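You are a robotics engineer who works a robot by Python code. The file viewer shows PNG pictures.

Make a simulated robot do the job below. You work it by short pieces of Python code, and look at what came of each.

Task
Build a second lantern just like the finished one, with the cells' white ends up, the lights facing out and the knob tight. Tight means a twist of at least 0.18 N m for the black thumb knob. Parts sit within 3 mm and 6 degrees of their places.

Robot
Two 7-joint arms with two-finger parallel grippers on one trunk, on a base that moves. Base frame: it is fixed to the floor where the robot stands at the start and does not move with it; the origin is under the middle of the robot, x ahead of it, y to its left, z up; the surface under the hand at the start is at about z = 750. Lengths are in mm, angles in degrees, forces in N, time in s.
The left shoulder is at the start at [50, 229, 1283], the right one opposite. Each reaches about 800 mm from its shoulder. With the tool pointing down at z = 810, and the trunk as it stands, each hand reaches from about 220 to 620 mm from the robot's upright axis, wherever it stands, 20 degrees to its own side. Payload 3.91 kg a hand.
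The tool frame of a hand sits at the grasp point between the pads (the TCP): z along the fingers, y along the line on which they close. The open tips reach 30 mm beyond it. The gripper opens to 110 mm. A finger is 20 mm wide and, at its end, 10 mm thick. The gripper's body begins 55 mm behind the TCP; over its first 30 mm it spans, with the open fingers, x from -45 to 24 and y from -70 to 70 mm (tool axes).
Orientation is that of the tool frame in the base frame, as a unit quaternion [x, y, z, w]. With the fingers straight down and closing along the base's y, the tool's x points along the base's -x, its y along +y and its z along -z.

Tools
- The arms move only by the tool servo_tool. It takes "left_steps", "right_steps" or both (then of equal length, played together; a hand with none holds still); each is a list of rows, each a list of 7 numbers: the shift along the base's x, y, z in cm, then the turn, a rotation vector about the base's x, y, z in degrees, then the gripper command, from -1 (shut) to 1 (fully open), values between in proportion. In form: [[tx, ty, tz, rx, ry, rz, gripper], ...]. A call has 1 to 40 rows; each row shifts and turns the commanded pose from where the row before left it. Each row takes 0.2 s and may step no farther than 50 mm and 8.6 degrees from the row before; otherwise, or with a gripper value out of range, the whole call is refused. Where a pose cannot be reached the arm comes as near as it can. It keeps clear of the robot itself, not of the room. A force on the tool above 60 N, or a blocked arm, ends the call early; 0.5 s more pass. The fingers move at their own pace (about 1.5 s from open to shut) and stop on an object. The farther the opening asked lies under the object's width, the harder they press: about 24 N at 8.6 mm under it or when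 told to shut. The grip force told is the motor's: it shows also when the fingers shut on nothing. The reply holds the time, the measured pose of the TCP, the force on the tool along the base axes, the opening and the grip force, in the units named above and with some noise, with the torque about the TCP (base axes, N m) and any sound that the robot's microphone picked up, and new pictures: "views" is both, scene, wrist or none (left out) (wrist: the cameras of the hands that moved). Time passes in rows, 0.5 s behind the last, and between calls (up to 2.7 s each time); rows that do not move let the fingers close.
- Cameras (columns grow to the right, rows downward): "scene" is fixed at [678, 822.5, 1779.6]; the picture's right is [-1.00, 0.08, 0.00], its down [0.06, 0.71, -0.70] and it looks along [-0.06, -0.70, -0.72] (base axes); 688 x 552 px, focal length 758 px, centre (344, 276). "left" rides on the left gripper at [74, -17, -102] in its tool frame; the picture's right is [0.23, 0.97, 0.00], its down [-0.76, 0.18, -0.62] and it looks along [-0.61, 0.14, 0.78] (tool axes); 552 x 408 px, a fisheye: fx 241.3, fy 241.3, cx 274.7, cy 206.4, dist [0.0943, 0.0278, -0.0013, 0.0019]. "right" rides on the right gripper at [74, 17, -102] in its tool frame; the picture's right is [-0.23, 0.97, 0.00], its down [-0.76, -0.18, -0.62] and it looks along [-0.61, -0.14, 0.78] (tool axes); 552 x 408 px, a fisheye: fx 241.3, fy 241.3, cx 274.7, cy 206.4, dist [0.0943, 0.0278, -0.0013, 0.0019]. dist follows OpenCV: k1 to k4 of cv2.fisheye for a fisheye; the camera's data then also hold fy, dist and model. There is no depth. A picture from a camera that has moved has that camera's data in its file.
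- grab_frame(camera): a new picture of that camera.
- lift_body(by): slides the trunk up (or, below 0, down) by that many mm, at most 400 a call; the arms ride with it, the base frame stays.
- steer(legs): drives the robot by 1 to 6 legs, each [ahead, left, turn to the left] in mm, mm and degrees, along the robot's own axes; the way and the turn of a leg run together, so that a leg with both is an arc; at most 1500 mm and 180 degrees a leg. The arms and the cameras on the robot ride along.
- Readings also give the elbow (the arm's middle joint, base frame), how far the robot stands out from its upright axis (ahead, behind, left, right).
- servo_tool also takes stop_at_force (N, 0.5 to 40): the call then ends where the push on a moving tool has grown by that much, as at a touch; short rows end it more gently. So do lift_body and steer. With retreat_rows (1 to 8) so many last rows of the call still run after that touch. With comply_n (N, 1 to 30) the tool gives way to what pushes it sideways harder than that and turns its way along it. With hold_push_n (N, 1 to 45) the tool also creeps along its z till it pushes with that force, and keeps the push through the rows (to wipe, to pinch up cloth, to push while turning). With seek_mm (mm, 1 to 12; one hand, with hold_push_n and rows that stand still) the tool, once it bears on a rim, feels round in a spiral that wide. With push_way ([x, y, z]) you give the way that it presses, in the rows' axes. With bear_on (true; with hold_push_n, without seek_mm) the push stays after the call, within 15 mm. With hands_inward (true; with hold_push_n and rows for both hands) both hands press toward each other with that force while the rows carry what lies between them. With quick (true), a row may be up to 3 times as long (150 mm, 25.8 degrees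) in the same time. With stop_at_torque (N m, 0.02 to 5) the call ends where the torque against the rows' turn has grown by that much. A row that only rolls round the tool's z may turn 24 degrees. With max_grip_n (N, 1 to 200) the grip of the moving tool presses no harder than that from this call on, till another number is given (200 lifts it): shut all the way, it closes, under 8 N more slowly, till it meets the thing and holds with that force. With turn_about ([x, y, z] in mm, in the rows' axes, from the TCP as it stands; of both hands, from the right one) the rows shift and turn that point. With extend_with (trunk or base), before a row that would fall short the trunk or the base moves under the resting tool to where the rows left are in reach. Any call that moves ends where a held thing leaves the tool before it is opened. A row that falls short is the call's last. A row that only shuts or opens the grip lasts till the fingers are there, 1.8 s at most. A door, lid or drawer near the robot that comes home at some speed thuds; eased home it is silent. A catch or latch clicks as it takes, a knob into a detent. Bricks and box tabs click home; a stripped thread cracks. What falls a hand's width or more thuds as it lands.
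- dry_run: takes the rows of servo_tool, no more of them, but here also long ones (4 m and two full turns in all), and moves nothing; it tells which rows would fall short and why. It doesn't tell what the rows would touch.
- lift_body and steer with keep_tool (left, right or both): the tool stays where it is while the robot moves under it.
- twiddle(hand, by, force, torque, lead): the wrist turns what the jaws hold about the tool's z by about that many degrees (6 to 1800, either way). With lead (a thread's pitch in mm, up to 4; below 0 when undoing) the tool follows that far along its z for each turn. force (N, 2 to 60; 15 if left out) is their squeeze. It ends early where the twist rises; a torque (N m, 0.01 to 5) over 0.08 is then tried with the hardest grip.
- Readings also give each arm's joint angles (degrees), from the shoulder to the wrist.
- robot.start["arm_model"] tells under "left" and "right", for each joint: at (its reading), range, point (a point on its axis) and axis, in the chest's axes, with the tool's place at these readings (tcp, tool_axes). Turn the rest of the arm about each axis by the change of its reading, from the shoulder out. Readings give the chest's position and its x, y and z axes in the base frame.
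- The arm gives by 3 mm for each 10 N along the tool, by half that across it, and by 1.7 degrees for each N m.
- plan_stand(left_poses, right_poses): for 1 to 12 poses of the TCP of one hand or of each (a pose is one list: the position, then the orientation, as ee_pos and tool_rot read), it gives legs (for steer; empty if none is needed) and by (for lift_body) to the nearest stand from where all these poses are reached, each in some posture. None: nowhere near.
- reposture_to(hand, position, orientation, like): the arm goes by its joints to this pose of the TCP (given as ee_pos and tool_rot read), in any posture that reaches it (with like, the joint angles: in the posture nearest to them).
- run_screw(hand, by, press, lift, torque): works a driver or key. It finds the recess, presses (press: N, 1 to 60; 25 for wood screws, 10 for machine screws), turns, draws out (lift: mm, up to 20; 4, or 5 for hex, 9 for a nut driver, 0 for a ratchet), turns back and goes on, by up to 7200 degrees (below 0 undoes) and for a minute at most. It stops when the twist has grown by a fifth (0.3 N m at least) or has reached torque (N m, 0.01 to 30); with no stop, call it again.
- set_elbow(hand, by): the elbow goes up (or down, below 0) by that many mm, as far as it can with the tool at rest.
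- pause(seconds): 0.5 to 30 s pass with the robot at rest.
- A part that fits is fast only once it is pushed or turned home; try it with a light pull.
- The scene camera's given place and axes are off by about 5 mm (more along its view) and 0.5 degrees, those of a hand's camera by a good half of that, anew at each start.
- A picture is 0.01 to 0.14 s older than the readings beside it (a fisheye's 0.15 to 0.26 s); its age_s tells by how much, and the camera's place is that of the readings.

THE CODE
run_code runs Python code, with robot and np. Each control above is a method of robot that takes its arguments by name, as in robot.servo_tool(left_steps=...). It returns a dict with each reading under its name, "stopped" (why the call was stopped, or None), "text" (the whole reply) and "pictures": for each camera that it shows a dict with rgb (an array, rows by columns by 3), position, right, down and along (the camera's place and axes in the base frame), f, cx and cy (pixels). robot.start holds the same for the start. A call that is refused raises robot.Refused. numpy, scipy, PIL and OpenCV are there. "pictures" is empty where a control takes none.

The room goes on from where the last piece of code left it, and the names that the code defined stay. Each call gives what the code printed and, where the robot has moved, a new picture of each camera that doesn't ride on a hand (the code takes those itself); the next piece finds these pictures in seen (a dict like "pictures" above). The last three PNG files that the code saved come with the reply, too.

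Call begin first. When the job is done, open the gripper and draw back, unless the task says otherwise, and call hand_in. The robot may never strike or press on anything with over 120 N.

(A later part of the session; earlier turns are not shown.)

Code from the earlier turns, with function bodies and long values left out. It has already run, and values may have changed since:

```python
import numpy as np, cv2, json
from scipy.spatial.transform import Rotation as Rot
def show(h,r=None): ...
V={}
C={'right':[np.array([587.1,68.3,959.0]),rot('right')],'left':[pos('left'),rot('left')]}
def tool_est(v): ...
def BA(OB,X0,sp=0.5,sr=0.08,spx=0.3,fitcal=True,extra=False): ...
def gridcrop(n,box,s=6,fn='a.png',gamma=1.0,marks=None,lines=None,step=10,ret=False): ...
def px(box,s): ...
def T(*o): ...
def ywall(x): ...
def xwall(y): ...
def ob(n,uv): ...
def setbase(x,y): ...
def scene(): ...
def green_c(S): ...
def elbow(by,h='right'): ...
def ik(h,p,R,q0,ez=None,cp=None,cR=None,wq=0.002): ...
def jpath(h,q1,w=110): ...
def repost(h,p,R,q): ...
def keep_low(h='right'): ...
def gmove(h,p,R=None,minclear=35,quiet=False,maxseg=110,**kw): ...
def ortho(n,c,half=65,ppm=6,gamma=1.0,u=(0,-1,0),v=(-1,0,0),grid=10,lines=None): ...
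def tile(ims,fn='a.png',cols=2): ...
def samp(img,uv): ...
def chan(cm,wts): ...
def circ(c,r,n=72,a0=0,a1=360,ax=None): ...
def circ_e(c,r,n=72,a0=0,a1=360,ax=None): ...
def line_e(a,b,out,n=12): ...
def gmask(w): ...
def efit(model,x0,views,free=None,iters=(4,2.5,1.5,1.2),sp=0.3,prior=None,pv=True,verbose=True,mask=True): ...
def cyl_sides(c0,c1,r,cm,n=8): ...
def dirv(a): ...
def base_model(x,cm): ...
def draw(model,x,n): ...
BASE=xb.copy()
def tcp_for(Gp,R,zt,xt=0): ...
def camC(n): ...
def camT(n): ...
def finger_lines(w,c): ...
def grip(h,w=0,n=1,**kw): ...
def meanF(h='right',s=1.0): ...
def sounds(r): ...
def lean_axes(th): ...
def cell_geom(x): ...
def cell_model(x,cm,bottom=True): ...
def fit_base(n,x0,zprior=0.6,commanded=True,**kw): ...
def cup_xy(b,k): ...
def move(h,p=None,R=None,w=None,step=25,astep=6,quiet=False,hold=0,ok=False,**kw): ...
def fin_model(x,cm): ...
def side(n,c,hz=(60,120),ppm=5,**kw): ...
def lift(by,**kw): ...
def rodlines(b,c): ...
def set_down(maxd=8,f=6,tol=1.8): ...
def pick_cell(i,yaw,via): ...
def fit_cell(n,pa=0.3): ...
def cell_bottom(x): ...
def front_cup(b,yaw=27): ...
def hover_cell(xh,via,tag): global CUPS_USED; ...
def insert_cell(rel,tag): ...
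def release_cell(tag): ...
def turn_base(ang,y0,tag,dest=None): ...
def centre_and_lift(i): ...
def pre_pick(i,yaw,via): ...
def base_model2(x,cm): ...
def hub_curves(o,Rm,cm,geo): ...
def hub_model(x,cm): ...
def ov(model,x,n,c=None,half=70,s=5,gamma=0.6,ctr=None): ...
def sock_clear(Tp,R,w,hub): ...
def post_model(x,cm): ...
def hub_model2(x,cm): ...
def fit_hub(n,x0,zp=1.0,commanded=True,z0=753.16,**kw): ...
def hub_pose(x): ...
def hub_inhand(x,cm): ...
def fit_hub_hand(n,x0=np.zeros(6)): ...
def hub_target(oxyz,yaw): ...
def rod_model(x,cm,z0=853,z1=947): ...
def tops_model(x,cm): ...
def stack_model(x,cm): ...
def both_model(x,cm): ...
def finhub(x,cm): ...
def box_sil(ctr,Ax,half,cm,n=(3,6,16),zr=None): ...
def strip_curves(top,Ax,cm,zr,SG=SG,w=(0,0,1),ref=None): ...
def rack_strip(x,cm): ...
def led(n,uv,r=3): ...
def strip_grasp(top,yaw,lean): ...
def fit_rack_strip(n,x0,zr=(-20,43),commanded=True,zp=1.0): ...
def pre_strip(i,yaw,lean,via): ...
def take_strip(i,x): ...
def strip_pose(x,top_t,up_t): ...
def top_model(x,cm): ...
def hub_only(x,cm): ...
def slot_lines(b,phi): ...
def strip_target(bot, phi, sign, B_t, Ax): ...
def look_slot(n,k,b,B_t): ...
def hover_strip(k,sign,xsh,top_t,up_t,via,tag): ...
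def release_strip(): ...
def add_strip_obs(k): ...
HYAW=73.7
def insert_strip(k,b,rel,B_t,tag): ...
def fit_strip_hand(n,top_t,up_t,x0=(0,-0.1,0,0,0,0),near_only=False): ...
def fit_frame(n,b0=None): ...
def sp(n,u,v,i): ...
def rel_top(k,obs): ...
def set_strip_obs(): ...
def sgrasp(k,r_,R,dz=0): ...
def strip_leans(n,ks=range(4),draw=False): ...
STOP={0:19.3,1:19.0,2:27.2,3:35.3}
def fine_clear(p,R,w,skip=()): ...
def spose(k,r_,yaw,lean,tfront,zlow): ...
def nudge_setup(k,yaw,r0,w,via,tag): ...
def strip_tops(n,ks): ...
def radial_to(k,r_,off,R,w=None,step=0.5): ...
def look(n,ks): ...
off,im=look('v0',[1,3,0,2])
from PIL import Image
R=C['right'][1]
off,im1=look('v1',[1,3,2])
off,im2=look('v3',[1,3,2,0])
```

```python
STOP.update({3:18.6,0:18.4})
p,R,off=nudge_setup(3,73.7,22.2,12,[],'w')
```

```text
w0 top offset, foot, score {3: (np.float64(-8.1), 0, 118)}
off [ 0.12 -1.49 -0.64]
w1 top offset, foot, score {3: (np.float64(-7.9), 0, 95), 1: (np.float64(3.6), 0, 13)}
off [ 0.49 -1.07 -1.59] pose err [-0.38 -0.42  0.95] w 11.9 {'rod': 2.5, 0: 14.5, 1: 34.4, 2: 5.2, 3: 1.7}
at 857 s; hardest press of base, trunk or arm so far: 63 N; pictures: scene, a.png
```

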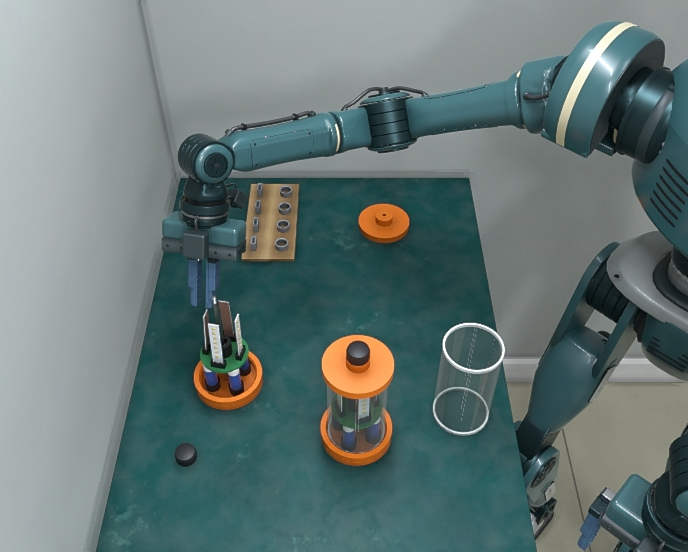

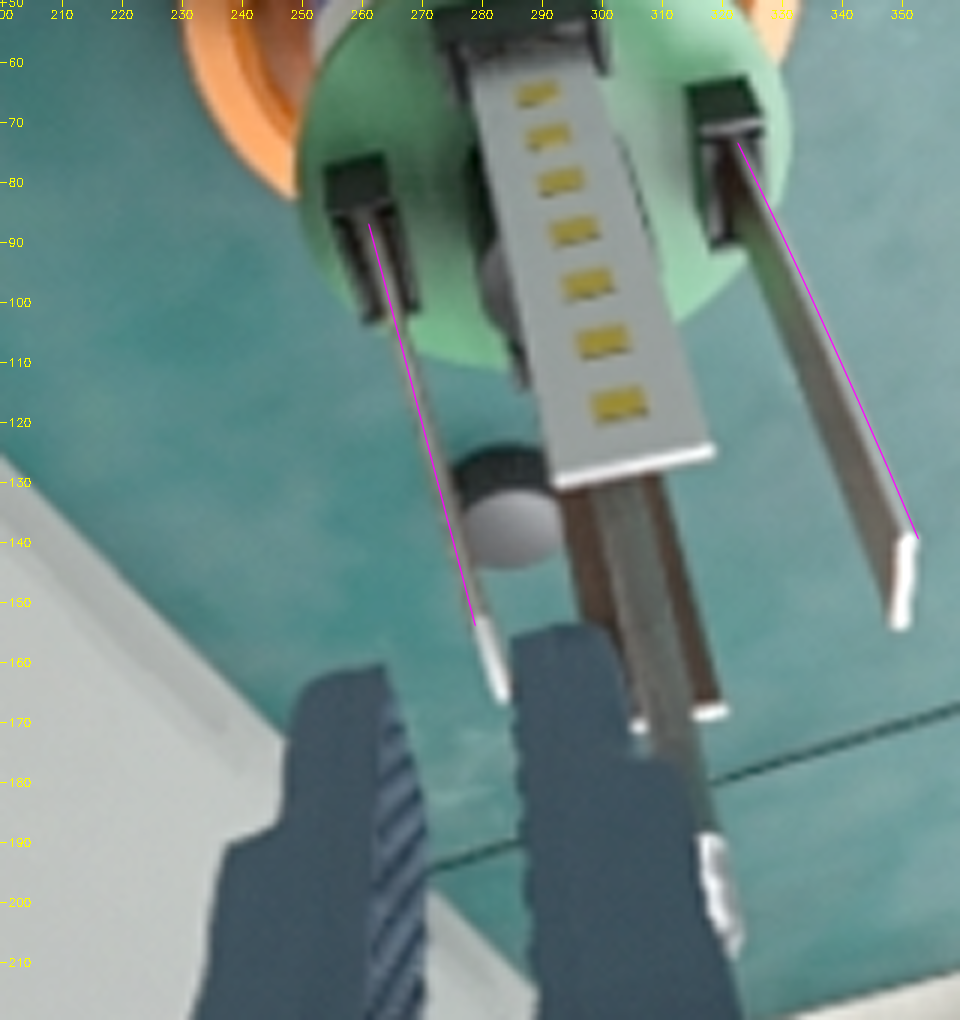

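```python
move('right',C['right'][0]+[0,0,-21]+0.2*dirv(HYAW+270),step=1.5,stop_at_force=2,quiet=True)
off,im1=look('w2',[3,1])
radial_to(3,29,off,R,step=0.6)
off,im2=look('w3',[3,1])
Image.fromarray(np.hstack([im1,im2])).save('a.png')
```

```text
w2 top offsets {3: (-8.3, 278), 1: (2.4, 422)}
   centre radial 22.05 w 11.9
w3 top offsets {3: (-6.9, 2), 1: (7.7, 436)}
   centre radial 30.28 w 11.9
at 866 s; hardest press of base, trunk or arm so far: 63 N; pictures: scene, a.png
```

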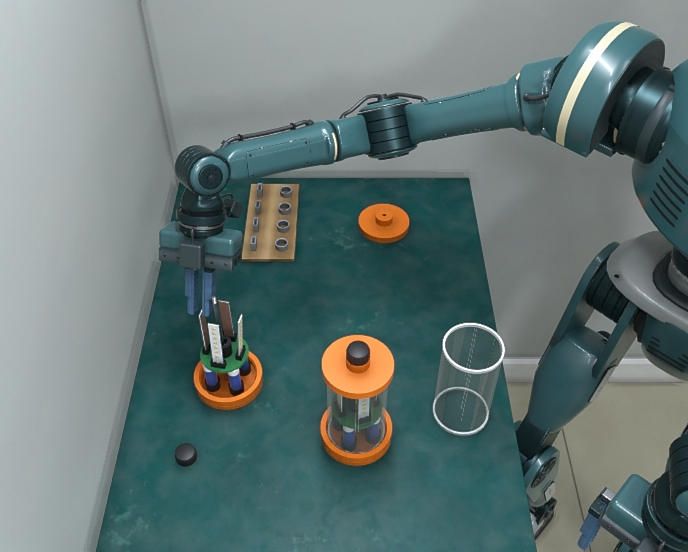

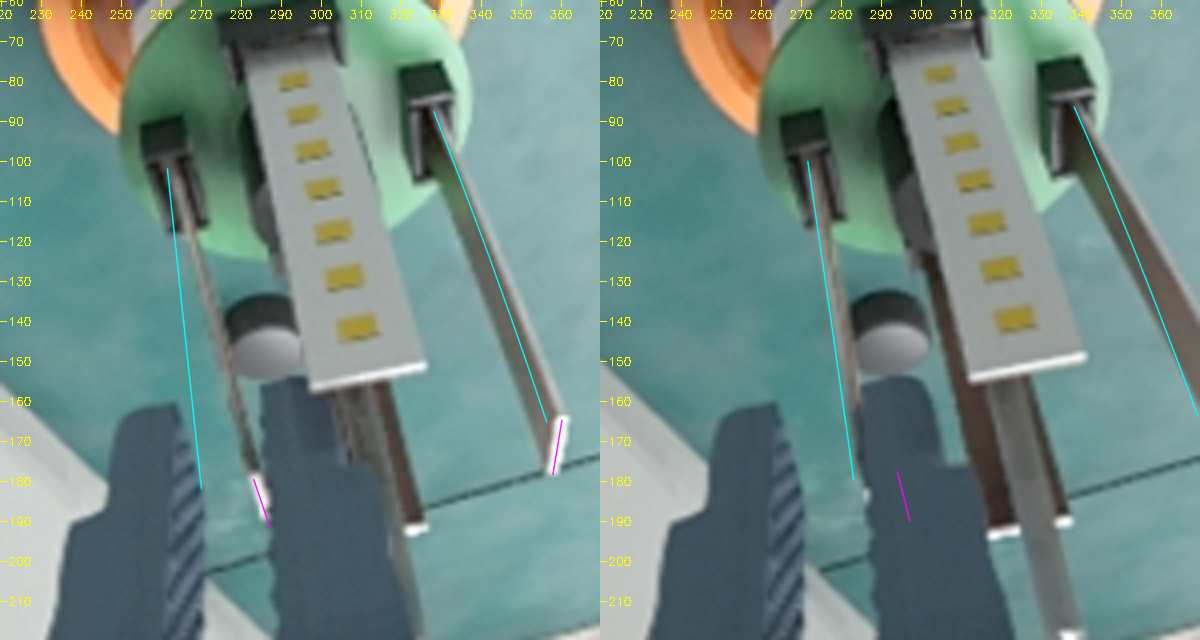

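```python
STOP[1]=35
move('right',w=9,hold=3,quiet=True)
radial_to(3,28.6,off,R,w=6,step=0.3)
off,im1=look('w4',[3,1,2])
Image.fromarray(im1).save('a.png'); print(meanF())
```

```text
w4 top offsets {3: (2.3, 378), 1: (7.7, 417), 2: (0.7, 314)}
   centre radial 28.21 w 6.7
[0.   0.04 0.18]
at 871 s; hardest press of base, trunk or arm so far: 63 N; pictures: scene, a.png
```

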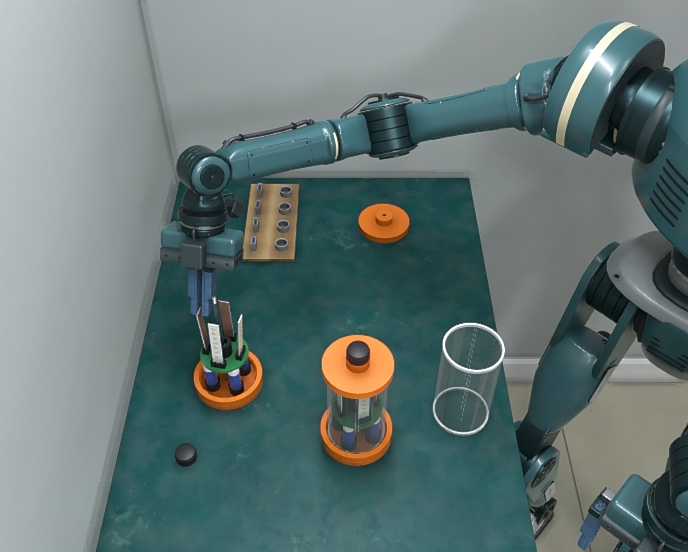

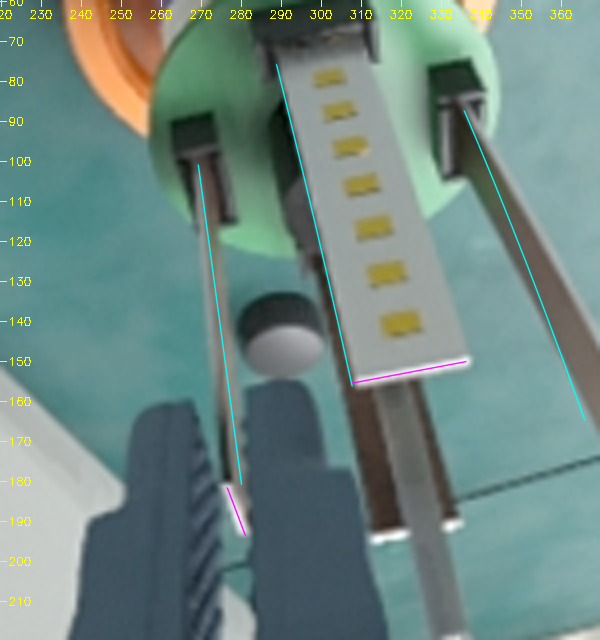

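```python
radial_to(3,27.2,off,R,step=0.3)
off,im1=look('w5',[3,1,2])
grip('right',0)
print(meanF())
off,im2=look('w6',[3,1,2])
Image.fromarray(np.hstack([im1,im2])).save('a.png')
```

```text
w5 top offsets {3: (2.9, 7), 1: (7.7, 442), 2: (0.3, 307)}
   centre radial 27.54 w 6.7
right t 874.5 pos [825.7, 50.5, 938.4] ytr [73.47 24.91  0.15] F [-0.5, -0.7, -0.3] M [0.0, 0.01, -0.02] w 1.4 gf 23.9 elb [526.1, -140.0, 1086.4] q [28.2, 57.4, -8.8, 65.8, 72.8, -80.6, -47.8] stop None
[-0.19 -0.16  0.15]
w6 top offsets {3: (0.4, 2), 1: (7.7, 446), 2: (0.3, 331)}
   centre radial 27.56 w 1.4
at 877 s; hardest press of base, trunk or arm so far: 63 N; pictures: scene, a.png
```

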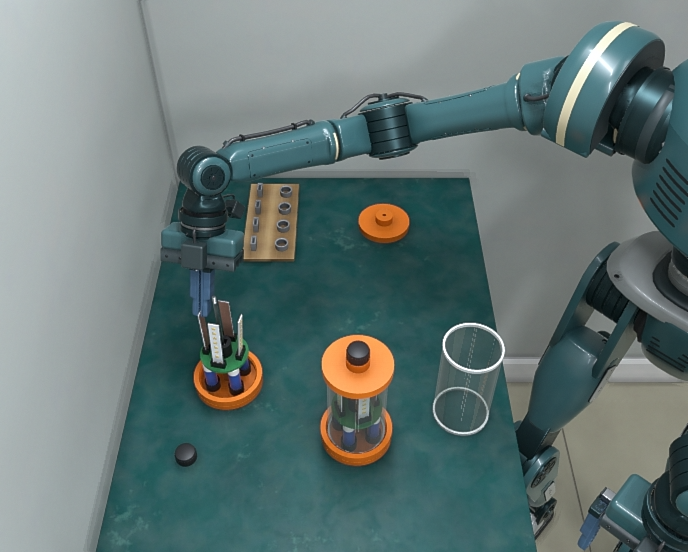

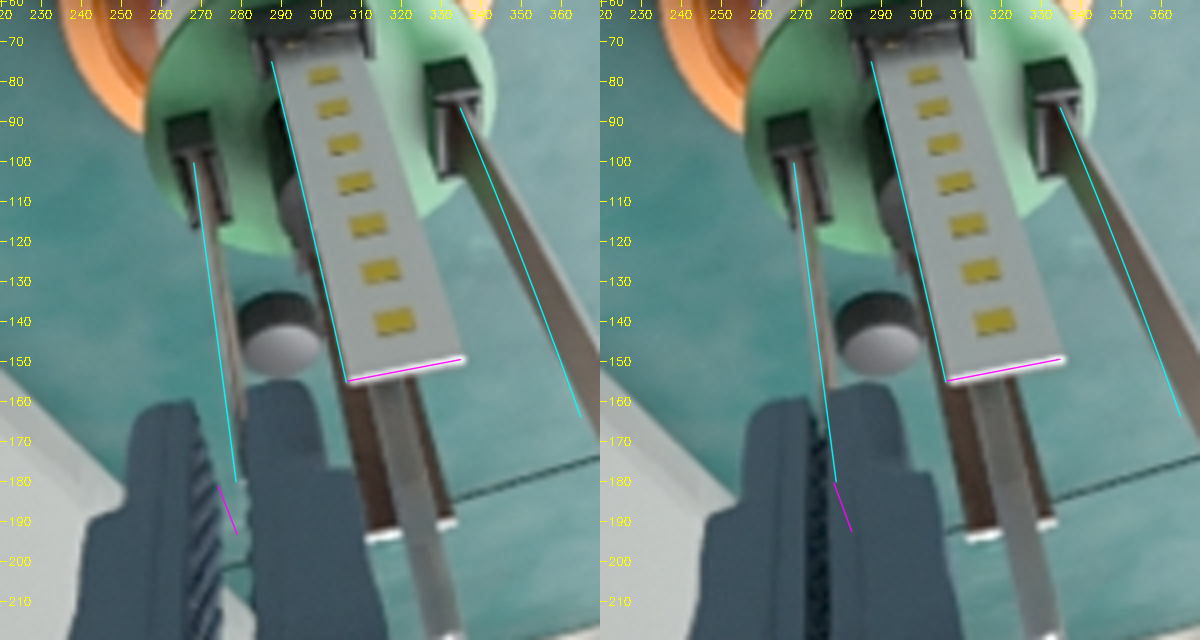

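```python
grip('right',7)
off,im1=look('w7',[3,1,2])
robot.pause(seconds=4)
off,im2=look('w8',[3,1,2])
Image.fromarray(np.hstack([im1,im2])).save('a.png')
```

```text
right t 877.5 pos [825.7, 50.5, 938.4] ytr [73.47 24.91  0.15] F [-0.2, -0.1, -0.6] M [-0.01, -0.02, 0.03] w 6.5 gf 0.0 elb [526.1, -140.0, 1086.4] q [28.2, 57.4, -8.8, 65.8, 72.8, -80.6, -47.8] stop None
w7 top offsets {3: (2.7, 7), 1: (7.7, 442), 2: (0.3, 308)}
   centre radial 27.52 w 6.5
w8 top offsets {3: (2.7, 8), 1: (7.7, 441), 2: (0.3, 305)}
   centre radial 27.51 w 6.5
at 884 s; hardest press of base, trunk or arm so far: 63 N; pictures: scene, a.png
```

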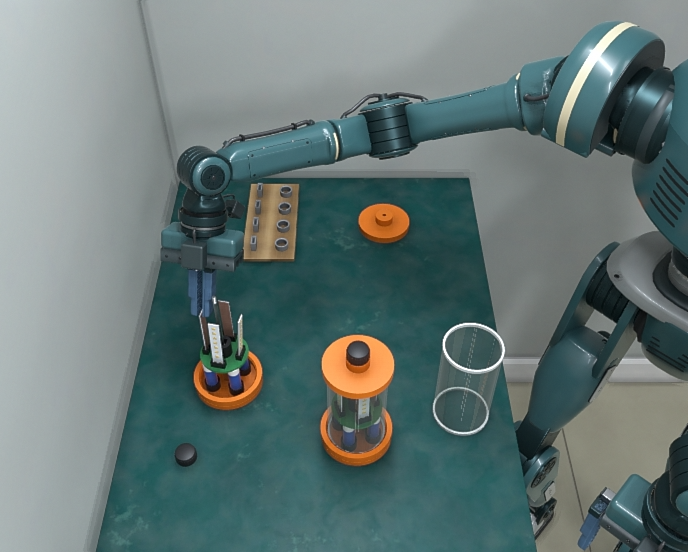

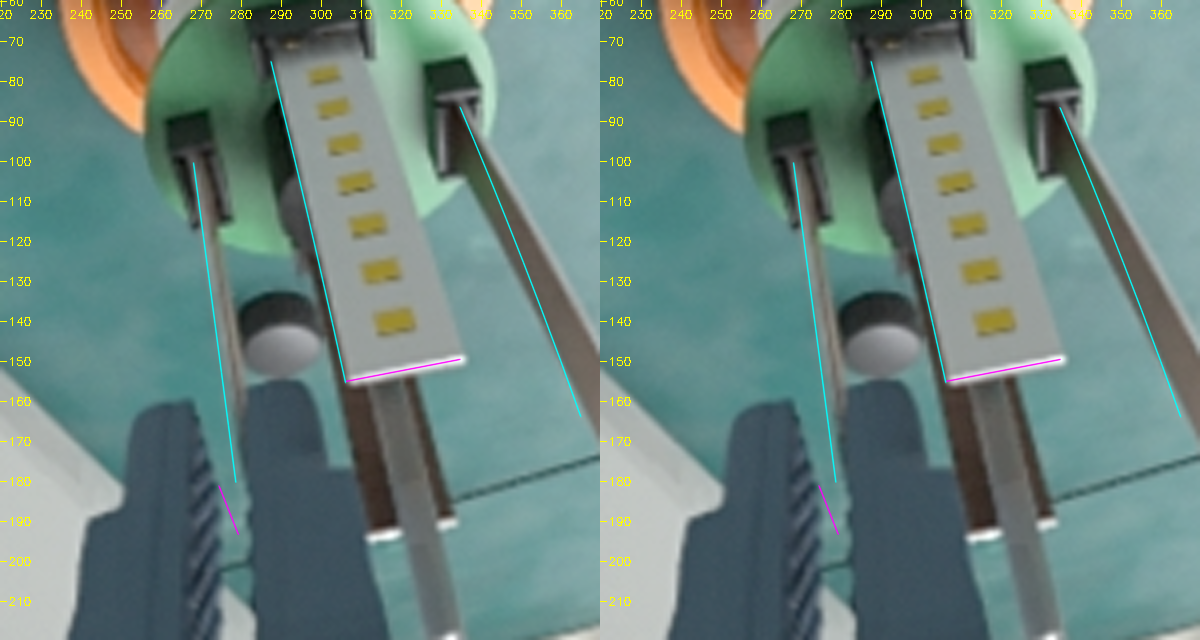

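```python
grip('right',2.0); robot.pause(seconds=2)
off,im1=look('w9',[3,1,2])
grip('right',8); robot.pause(seconds=2)
off,im2=look('w10',[3,1,2])
Image.fromarray(np.hstack([im1,im2])).save('a.png')
```

```text
right t 884.5 pos [825.7, 50.5, 938.4] ytr [73.47 24.91  0.15] F [0.1, 0.8, -0.3] M [-0.01, 0.0, 0.0] w 1.5 gf 23.9 elb [526.1, -140.0, 1086.4] q [28.2, 57.4, -8.8, 65.8, 72.8, -80.6, -47.8] stop None
w9 top offsets {3: (0.6, 5), 1: (7.6, 403), 2: (0.3, 355)}
   centre radial 27.55 w 1.5
right t 888.5 pos [825.7, 50.5, 938.4] ytr [73.47 24.91  0.15] F [-0.1, -0.4, 0.1] M [0.01, 0.01, -0.04] w 8.8 gf 0.0 elb [526.1, -140.0, 1086.4] q [28.2, 57.4, -8.8, 65.8, 72.8, -80.6, -47.8] stop None
w10 top offsets {3: (3.2, 6), 1: (7.7, 433), 2: (0.4, 308)}
   centre radial 27.48 w 8.8
at 892 s; hardest press of base, trunk or arm so far: 63 N; pictures: scene, a.png
```

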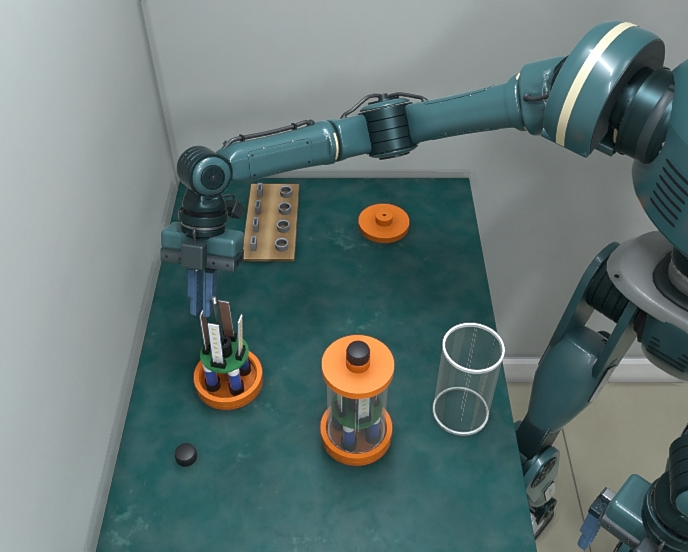

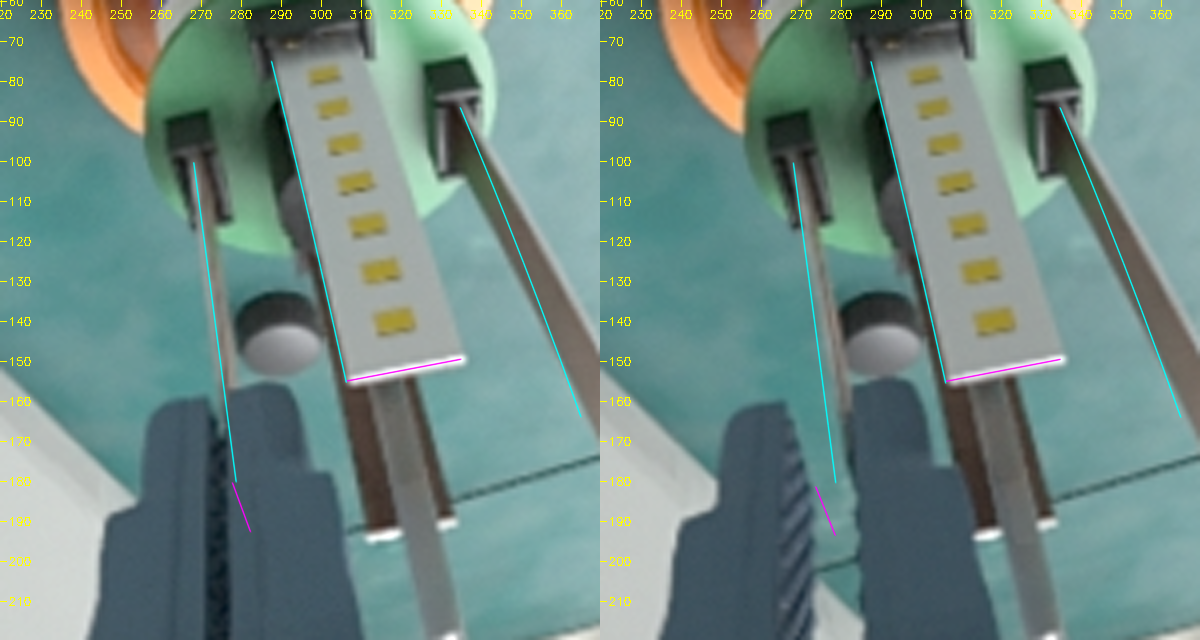

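```python
u=dirv(HYAW+270); v=dirv(HYAW+360)
ax=np.cross([0,0,1],u)   # rotation about this tips the top outward
Rr=Rot.from_rotvec(ax*np.radians(0.6))*R
pt=C['right'][0]+R.apply([0,0,22])
move('right',pt+0.5*u-Rr.apply([0,0,22]),Rr,step=0.3,astep=0.2,quiet=True,hold=2)
grip('right',0); print(meanF())
off,im1=look('w11',[3,1,2]); strip_leans('w11',[3])
grip('right',8); robot.pause(seconds=2)
off,im2=look('w12',[3,1,2]); strip_leans('w12',[3])
Image.fromarray(np.hstack([im1,im2])).save('a.png')
```

```text
right t 894.4 pos [826.1, 50.4, 938.6] ytr [73.27 24.73  0.76] F [0.0, 0.2, -0.2] M [0.0, 0.03, 0.01] w 1.2 gf 24.3 elb [528.1, -142.4, 1082.7] q [28.9, 57.3, -9.1, 65.1, 72.9, -81.1, -48.0] stop None
[0.05 0.27 0.33]
w11 top offsets {3: (1.1, 5), 1: (7.7, 426), 2: (0.3, 367)}
   centre radial 27.66 w 1.2
w11 top offset, foot, score {3: (np.float64(1.3), -0.8, 68)}
right t 897.4 pos [826.1, 50.4, 938.6] ytr [73.27 24.73  0.76] F [0.2, -0.4, 0.1] M [-0.02, 0.02, -0.02] w 8.8 gf 0.0 elb [528.1, -142.4, 1082.7] q [28.9, 57.3, -9.1, 65.1, 72.9, -81.1, -48.0] stop None
w12 top offsets {3: (3.4, 328), 1: (7.7, 432), 2: (0.3, 336)}
   centre radial 27.66 w 8.8
w12 top offset, foot, score {3: (np.float64(4.3), -0.8, 88)}
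at 900 s; hardest press of base, trunk or arm so far: 63 N; pictures: scene, a.png
```

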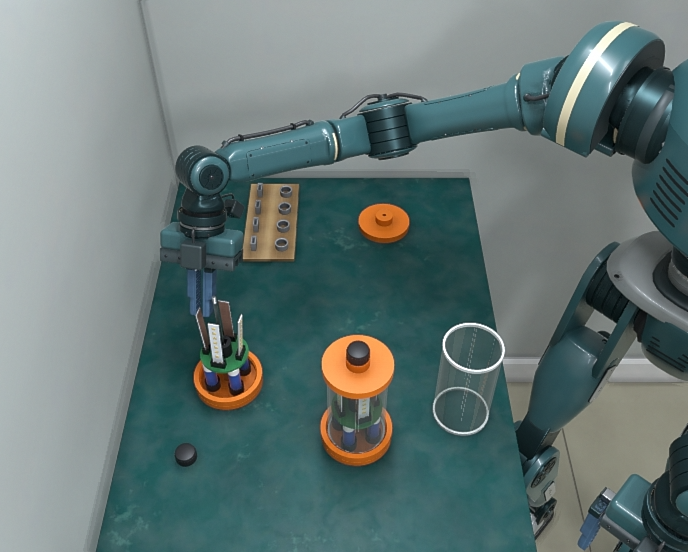

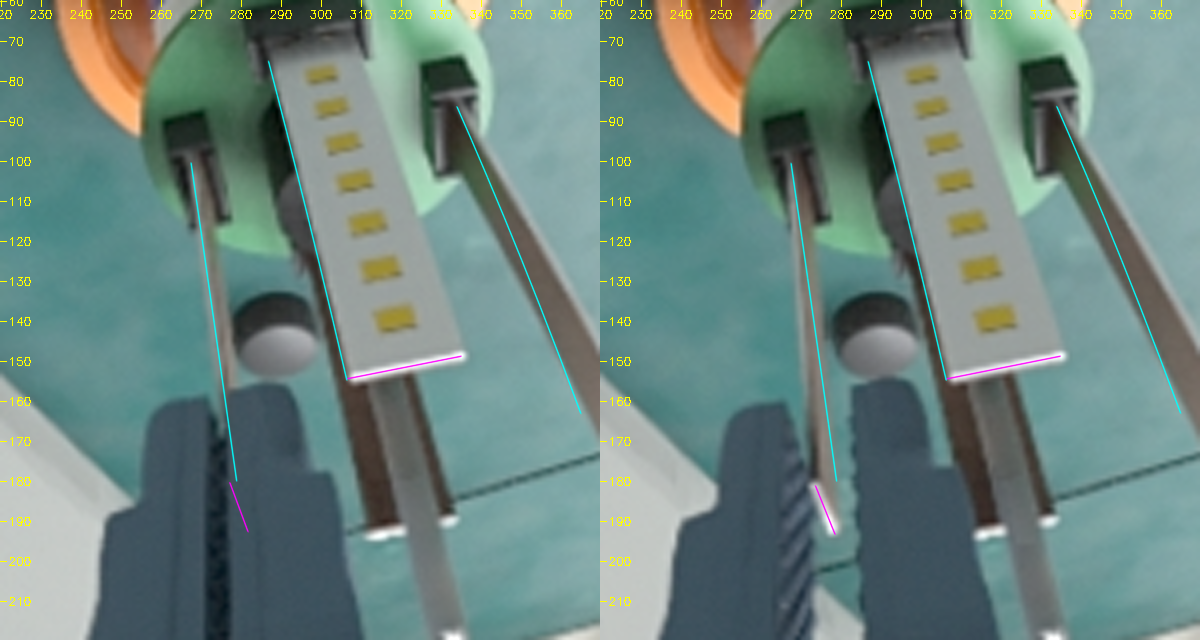

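```python
Rr=Rot.from_rotvec(ax*np.radians(0.3))*R
pt=C['right'][0]+C['right'][1].apply([0,0,22])
move('right',pt-0.3*u-Rr.apply([0,0,22]),Rr,step=0.3,astep=0.2,quiet=True,hold=2)
grip('right',0); print(meanF())
def yaw_about(c,a,**kw):
    p0,R0=C['right']; Q=Rot.from_euler('z',a,degrees=True); c=np.r_[c[:2],p0[2]]
    return move('right',c+Q.apply(p0-c),Q*R0,step=0.3,astep=0.5,quiet=True,hold=3,**kw)
cs=np.r_[BASE[:2],0]+off+27.4*u
r=yaw_about(cs,3.6); show('right'); print(meanF())
off,im1=look('w13',[3,1,2]); strip_leans('w13',[3])
grip('right',8); robot.pause(seconds=2)
off,im2=look('w14',[3,1,2]); strip_leans('w14',[3])
Image.fromarray(np.hstack([im1,im2])).save('a.png')
```

```text
right t 902.5 pos [826.0, 49.8, 939.1] ytr [73.4  24.89  0.17] F [-0.5, 0.3, -0.1] M [-0.01, -0.04, 0.01] w 1.6 gf 23.9 elb [526.8, -144.4, 1084.2] q [28.1, 57.5, -8.7, 65.8, 72.9, -80.6, -47.9] stop None
[-0.07 -0.08  0.35]
right t 906.0 pos [826.3, 49.7, 938.5] ytr [77.17 24.9   0.09] F [0.4, -0.2, -0.4] M [0.0, -0.01, -0.02] w 1.6 gf 24.1 elb [531.9, -139.2, 1086.1] q [30.0, 57.1, -9.6, 63.6, 73.5, -82.0, -52.5] stop None
[0.04 0.07 0.07]
w13 top offsets {3: (0.2, 5), 1: (9.4, 382), 2: (0.4, 318)}
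   centre radial 27.79 w 1.6
w13 top offset, foot, score {3: (np.float64(1.0), 0, 75)}
right t 909.0 pos [826.3, 49.7, 938.5] ytr [77.17 24.9   0.09] F [0.2, -0.9, -0.3] M [-0.03, 0.0, 0.01] w 8.8 gf 0.0 elb [531.9, -139.2, 1086.1] q [30.0, 57.1, -9.6, 63.6, 73.5, -82.0, -52.5] stop None
w14 top offsets {3: (0.3, 385), 1: (8.1, 407), 2: (0.5, 287)}
   centre radial 27.73 w 8.8
w14 top offset, foot, score {3: (np.float64(1.4), 0, 72)}
at 912 s; hardest press of base, trunk or arm so far: 63 N; pictures: scene, a.png
```

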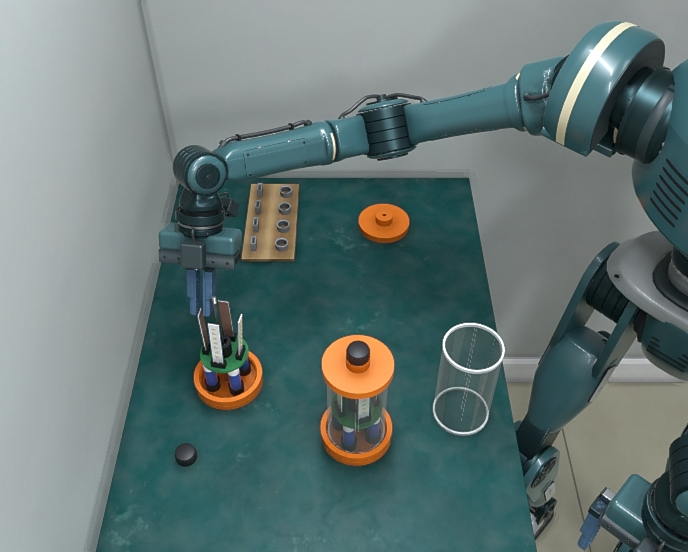

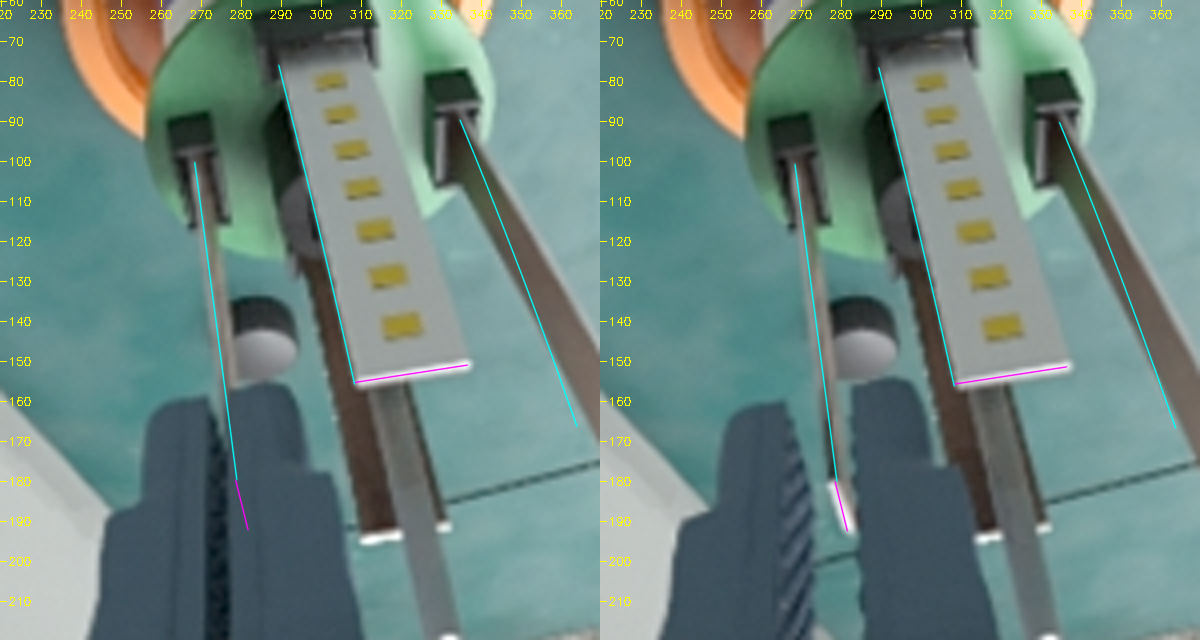

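```python
move('right',C['right'][0]+[0,0,20],step=1.5,stop_at_force=2,quiet=True)
move('right',C['right'][0]+[0,0,55],step=10,quiet=True)
STOP.update({3:27.5,1:35})
off,im=look('w15',[3,1,2,0])
p,R,off=nudge_setup(1,73.7,32.5,14,[],'x')
```

```text
w15 top offsets {3: (0.2, 498), 1: (7.8, 395), 2: (0.4, 371), 0: (-9.0, 198)}
   centre radial 27.05 w 8.8
x0 top offset, foot, score {1: (np.float64(9.3), -0.8, 138)}
off [ 1.57 -1.4  -2.47]
x1 top offset, foot, score {1: (np.float64(9.7), -0.8, 165), 3: (np.float64(1.9), 0.4, 69)}
off [ 1.16 -0.03 -3.08] pose err [ 0.41 -1.36  0.6 ] w 13.8 {'rod': 9.9, 0: 16.3, 1: 2.8, 2: 7.4, 3: 40.6}
at 923 s; hardest press of base, trunk or arm so far: 63 N; pictures: scene, a.png
```

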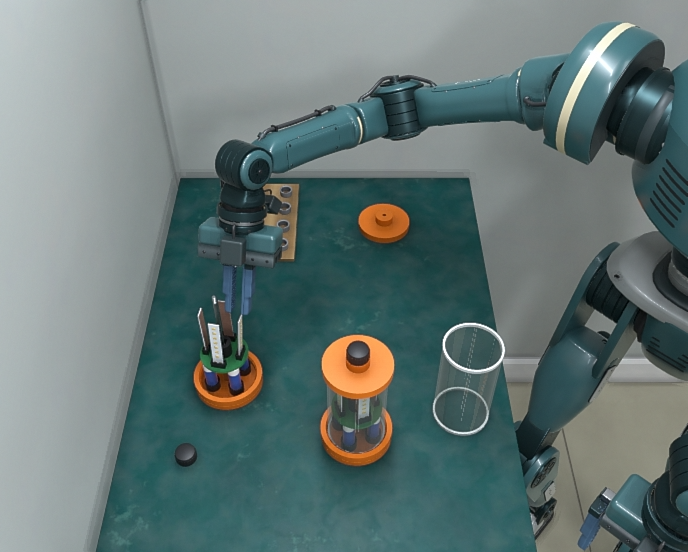

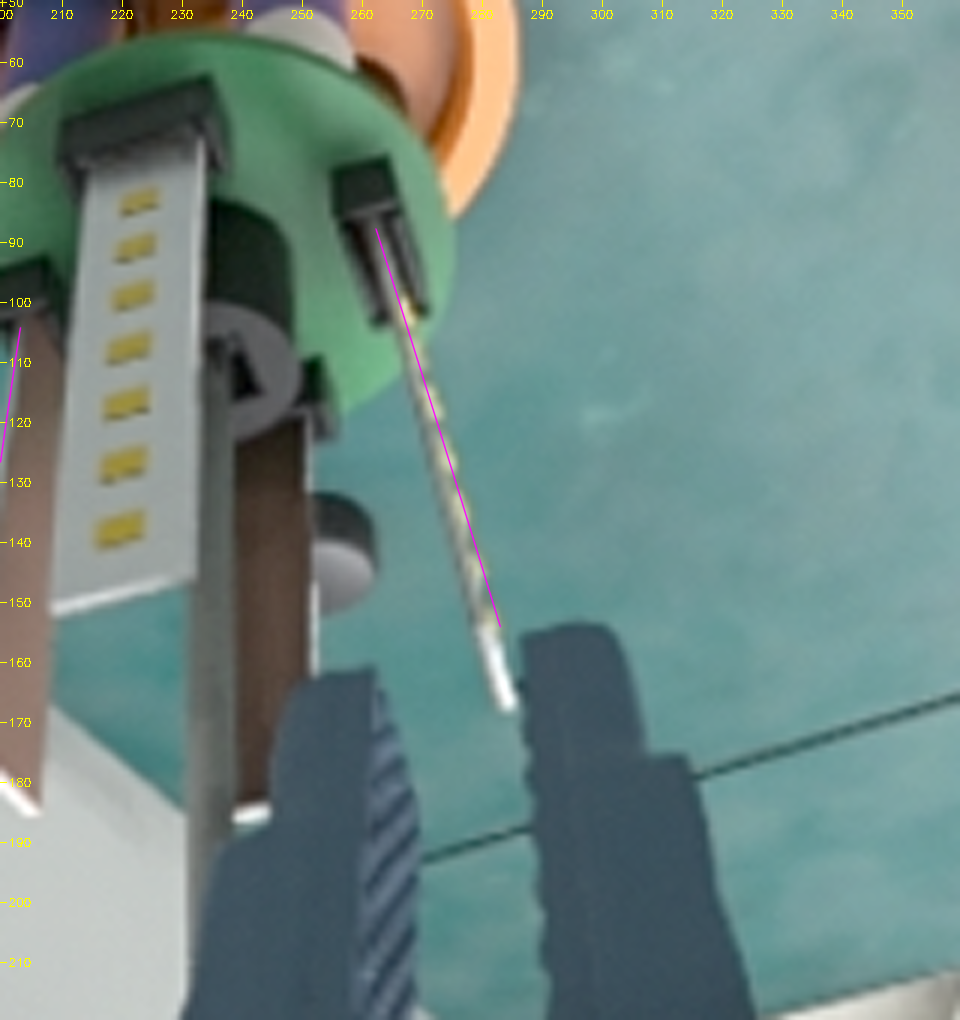

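```python
move('right',p+off+[0,0,0]+0.5*dirv(HYAW+90),step=1.5,stop_at_force=2,quiet=True)
off,im1=look('x2',[1,3,2])
radial_to(1,28.5,off,R,w=8,step=0.4)
off,im2=look('x3',[1,3,2])
Image.fromarray(np.hstack([im1,im2])).save('a.png'); show('right')
```

```text
x2 top offsets {1: (8.2, 378), 3: (1.0, 219), 2: (0.2, 141)}
   centre radial 32.92 w 13.8
x3 top offsets {1: (0.4, 1), 3: (0.5, 213), 2: (-0.1, 117)}
   centre radial 28.65 w 7.4
right t 931.8 pos [771.8, 66.9, 934.8] ytr [73.46 24.85 -0.1 ] F [0.7, 0.2, -0.2] M [-0.03, 0.01, 0.02] w 7.4 gf 0.0 elb [502.4, -181.5, 1081.1] q [13.5, 60.9, -3.6, 83.7, 74.8, -76.9, -36.2] stop None
at 932 s; hardest press of base, trunk or arm so far: 63 N; pictures: scene, a.png
```

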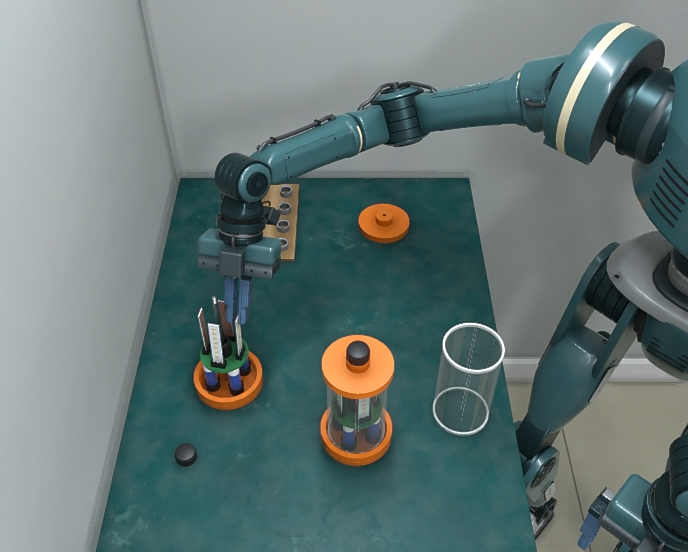

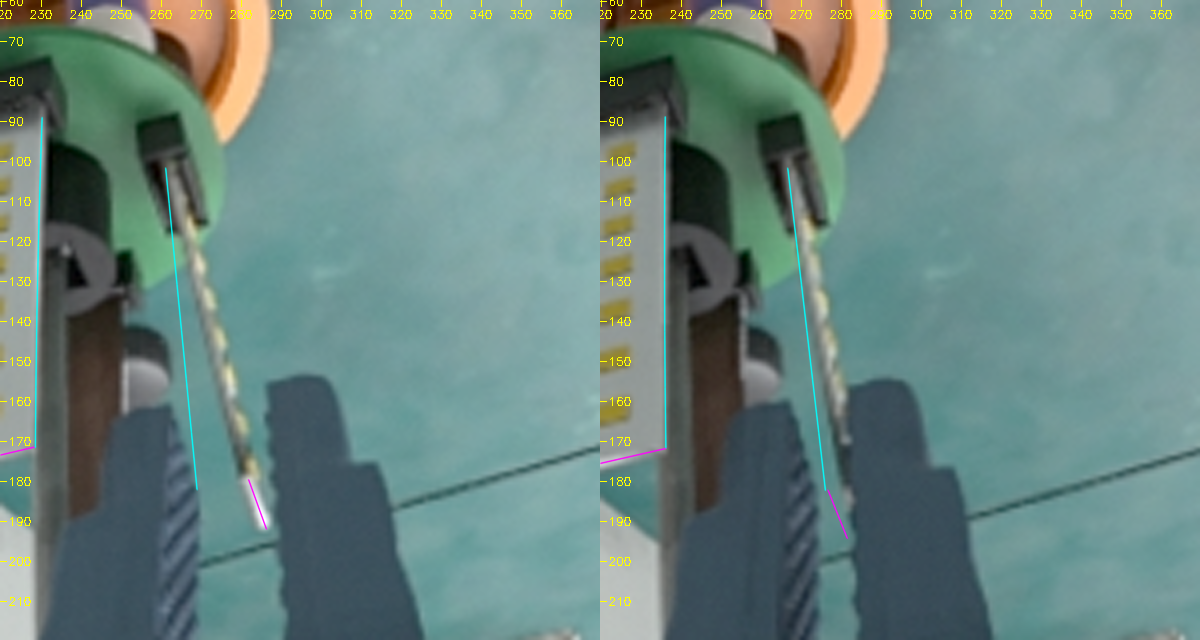

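```python
u=dirv(HYAW+90)
radial_to(1,27.0,off,R,step=0.3)
off,im1=look('x4',[1,3,2])
grip('right',0); print(meanF())
cs=np.r_[BASE[:2],0]+off+27.2*u
r=yaw_about(cs,3.7,stop_at_force=2.5); show('right'); print(meanF())
off,im1=look('x5',[1,3,2]); strip_leans('x5',[1])
Image.fromarray(im1).save('a.png')
```

```text
x4 top offsets {1: (8.3, 0), 3: (0.6, 207), 2: (0.1, 82)}
   centre radial 26.42 w 7.4
right t 936.0 pos [774.0, 66.2, 935.5] ytr [73.44 24.76 -0.03] F [-0.2, 0.7, 0.0] M [0.0, 0.02, 0.0] w 1.4 gf 24.3 elb [505.3, -175.7, 1078.4] q [14.1, 60.8, -3.9, 83.0, 74.8, -77.1, -36.6] stop None
[ 0.2   0.33 -0.2 ]
right t 939.6 pos [775.1, 66.4, 936.5] ytr [77.35 24.9   0.05] F [0.9, 0.3, 0.4] M [0.01, 0.03, 0.02] w 1.4 gf 24.1 elb [504.3, -174.7, 1081.9] q [15.8, 60.5, -4.7, 81.0, 76.2, -78.4, -41.7] stop None
[-0.16 -0.06 -0.06]
x5 top offsets {1: (-0.6, 4), 3: (0.5, 219), 2: (0.2, 108)}
   centre radial 26.28 w 1.4
x5 top offset, foot, score {1: (np.float64(1.1), -0.4, 170)}
at 942 s; hardest press of base, trunk or arm so far: 63 N; pictures: scene, a.png
```

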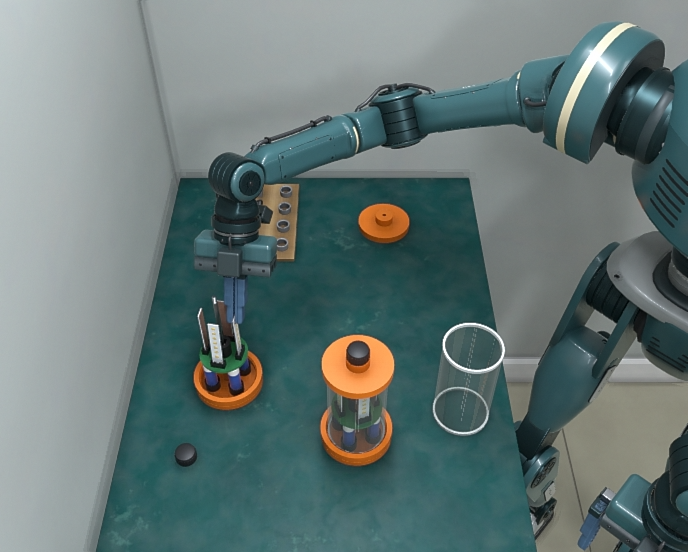

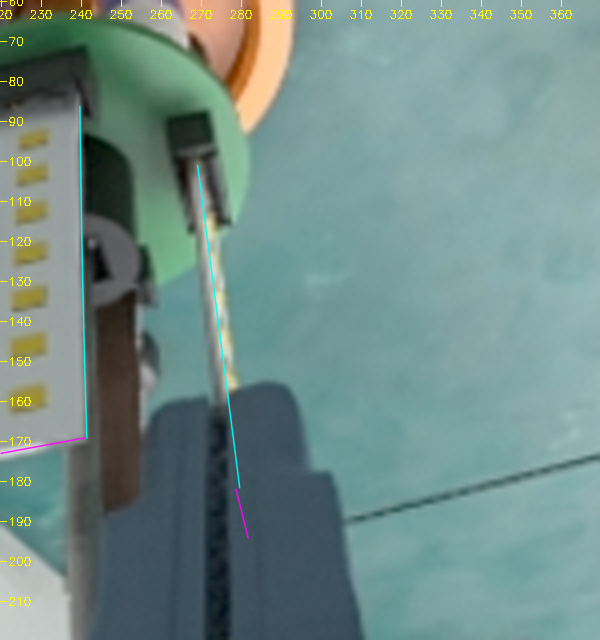

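```python
move('right',C['right'][0]+0.7*u+[0,0,-0.7],step=0.25,quiet=True,hold=2); show('right'); print(meanF())
off,im1=look('x6',[1,3,2])
grip('right',8); robot.pause(seconds=2)
off,im2=look('x7',[1,3,2])
Image.fromarray(np.hstack([im1,im2])).save('a.png')
```

```text
right t 943.1 pos [775.0, 66.3, 936.4] ytr [77.35 24.9   0.05] F [0.1, -0.4, 1.4] M [-0.01, 0.03, -0.04] w 1.4 gf 23.8 elb [504.3, -174.7, 1081.9] q [15.8, 60.5, -4.7, 81.0, 76.2, -78.4, -41.7] stop None
[-0.31  0.15  2.5 ]
x6 top offsets {1: (-0.2, 4), 3: (0.4, 221), 2: (0.3, 118)}
   centre radial 26.42 w 1.4
right t 946.1 pos [774.4, 65.4, 935.6] ytr [77.35 24.9   0.05] F [0.2, 0.2, 0.0] M [-0.01, 0.01, 0.03] w 8.6 gf 0.2 elb [506.5, -173.3, 1080.2] q [15.6, 60.5, -4.7, 81.0, 76.2, -78.2, -41.7] stop None
x7 top offsets {1: (-2.0, 366), 3: (0.9, 211), 2: (-0.0, 74)}
   centre radial 26.31 w 8.6
at 949 s; hardest press of base, trunk or arm so far: 63 N; pictures: scene, a.png
```

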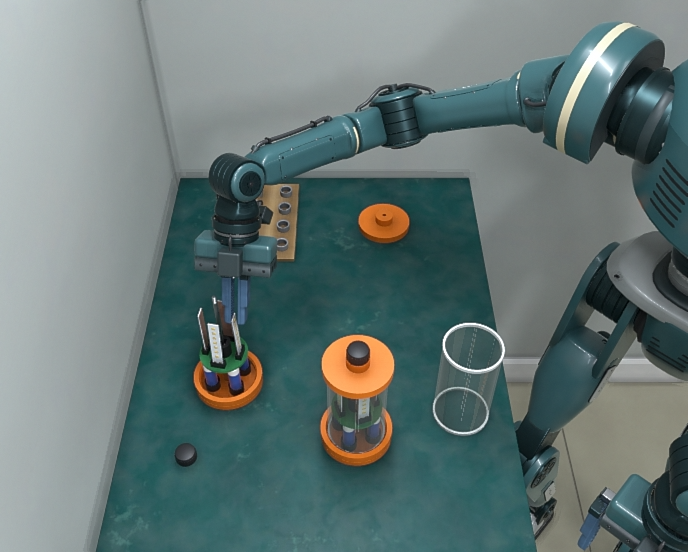

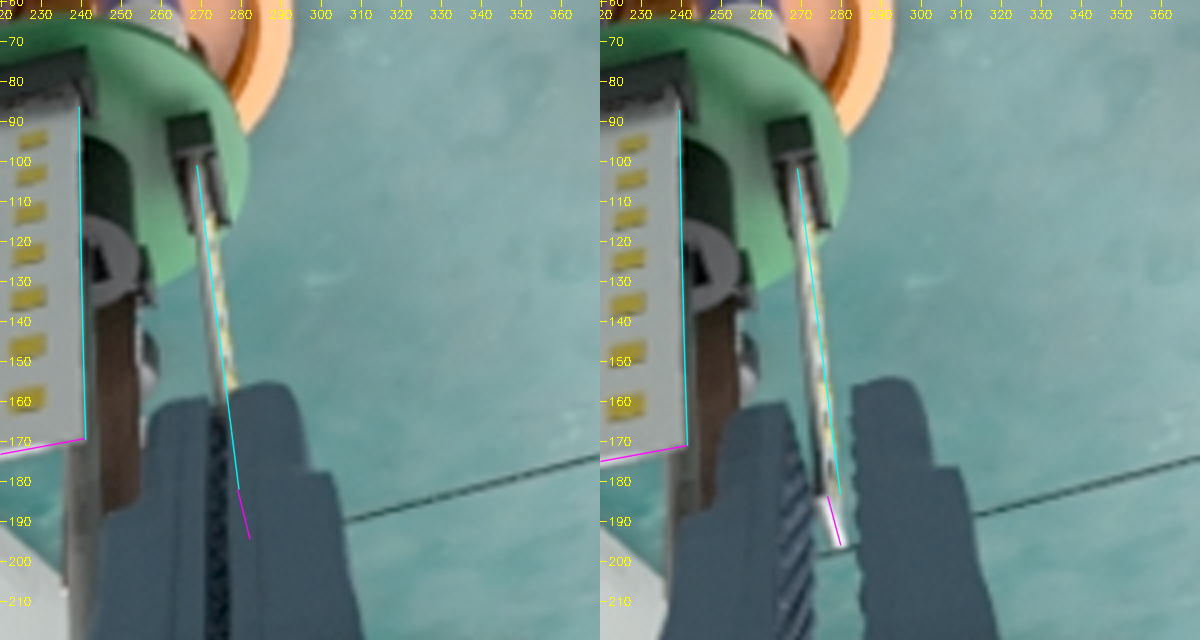

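```python
move('right',C['right'][0]+1.0*u,step=0.25,quiet=True,hold=2)
yaw_about(cs,0.5)
off,im1=look('x8',[1,3,2])
grip('right',0); print(meanF())
off,im1=look('x9',[1,3,2])
grip('right',8); robot.pause(seconds=2)
off,im2=look('x10',[1,3,2])
Image.fromarray(np.hstack([im1,im2])).save('a.png')
```

```text
x8 top offsets {1: (-1.7, 321), 3: (0.5, 199), 2: (0.1, 63)}
   centre radial 27.58 w 8.6
right t 953.9 pos [773.9, 68.1, 936.5] ytr [77.79 24.89 -0.05] F [0.3, 0.4, 0.5] M [0.0, -0.04, 0.03] w 1.3 gf 24.7 elb [506.9, -173.6, 1078.8] q [15.7, 60.4, -4.8, 81.0, 76.3, -78.4, -42.1] stop None
[-0.08 -0.34  0.17]
x9 top offsets {1: (0.4, 4), 3: (0.3, 214), 2: (-0.0, 165)}
   centre radial 27.12 w 1.3
right t 956.9 pos [773.8, 68.2, 936.4] ytr [77.79 24.89 -0.05] F [-0.5, 0.9, -0.2] M [-0.03, 0.02, -0.03] w 8.7 gf 0.0 elb [506.9, -173.6, 1078.8] q [15.7, 60.4, -4.8, 81.0, 76.3, -78.4, -42.1] stop None
x10 top offsets {1: (-2.2, 346), 3: (-0.0, 209), 2: (0.3, 85)}
   centre radial 27.16 w 8.7
at 960 s; hardest press of base, trunk or arm so far: 63 N; pictures: scene, a.png
```

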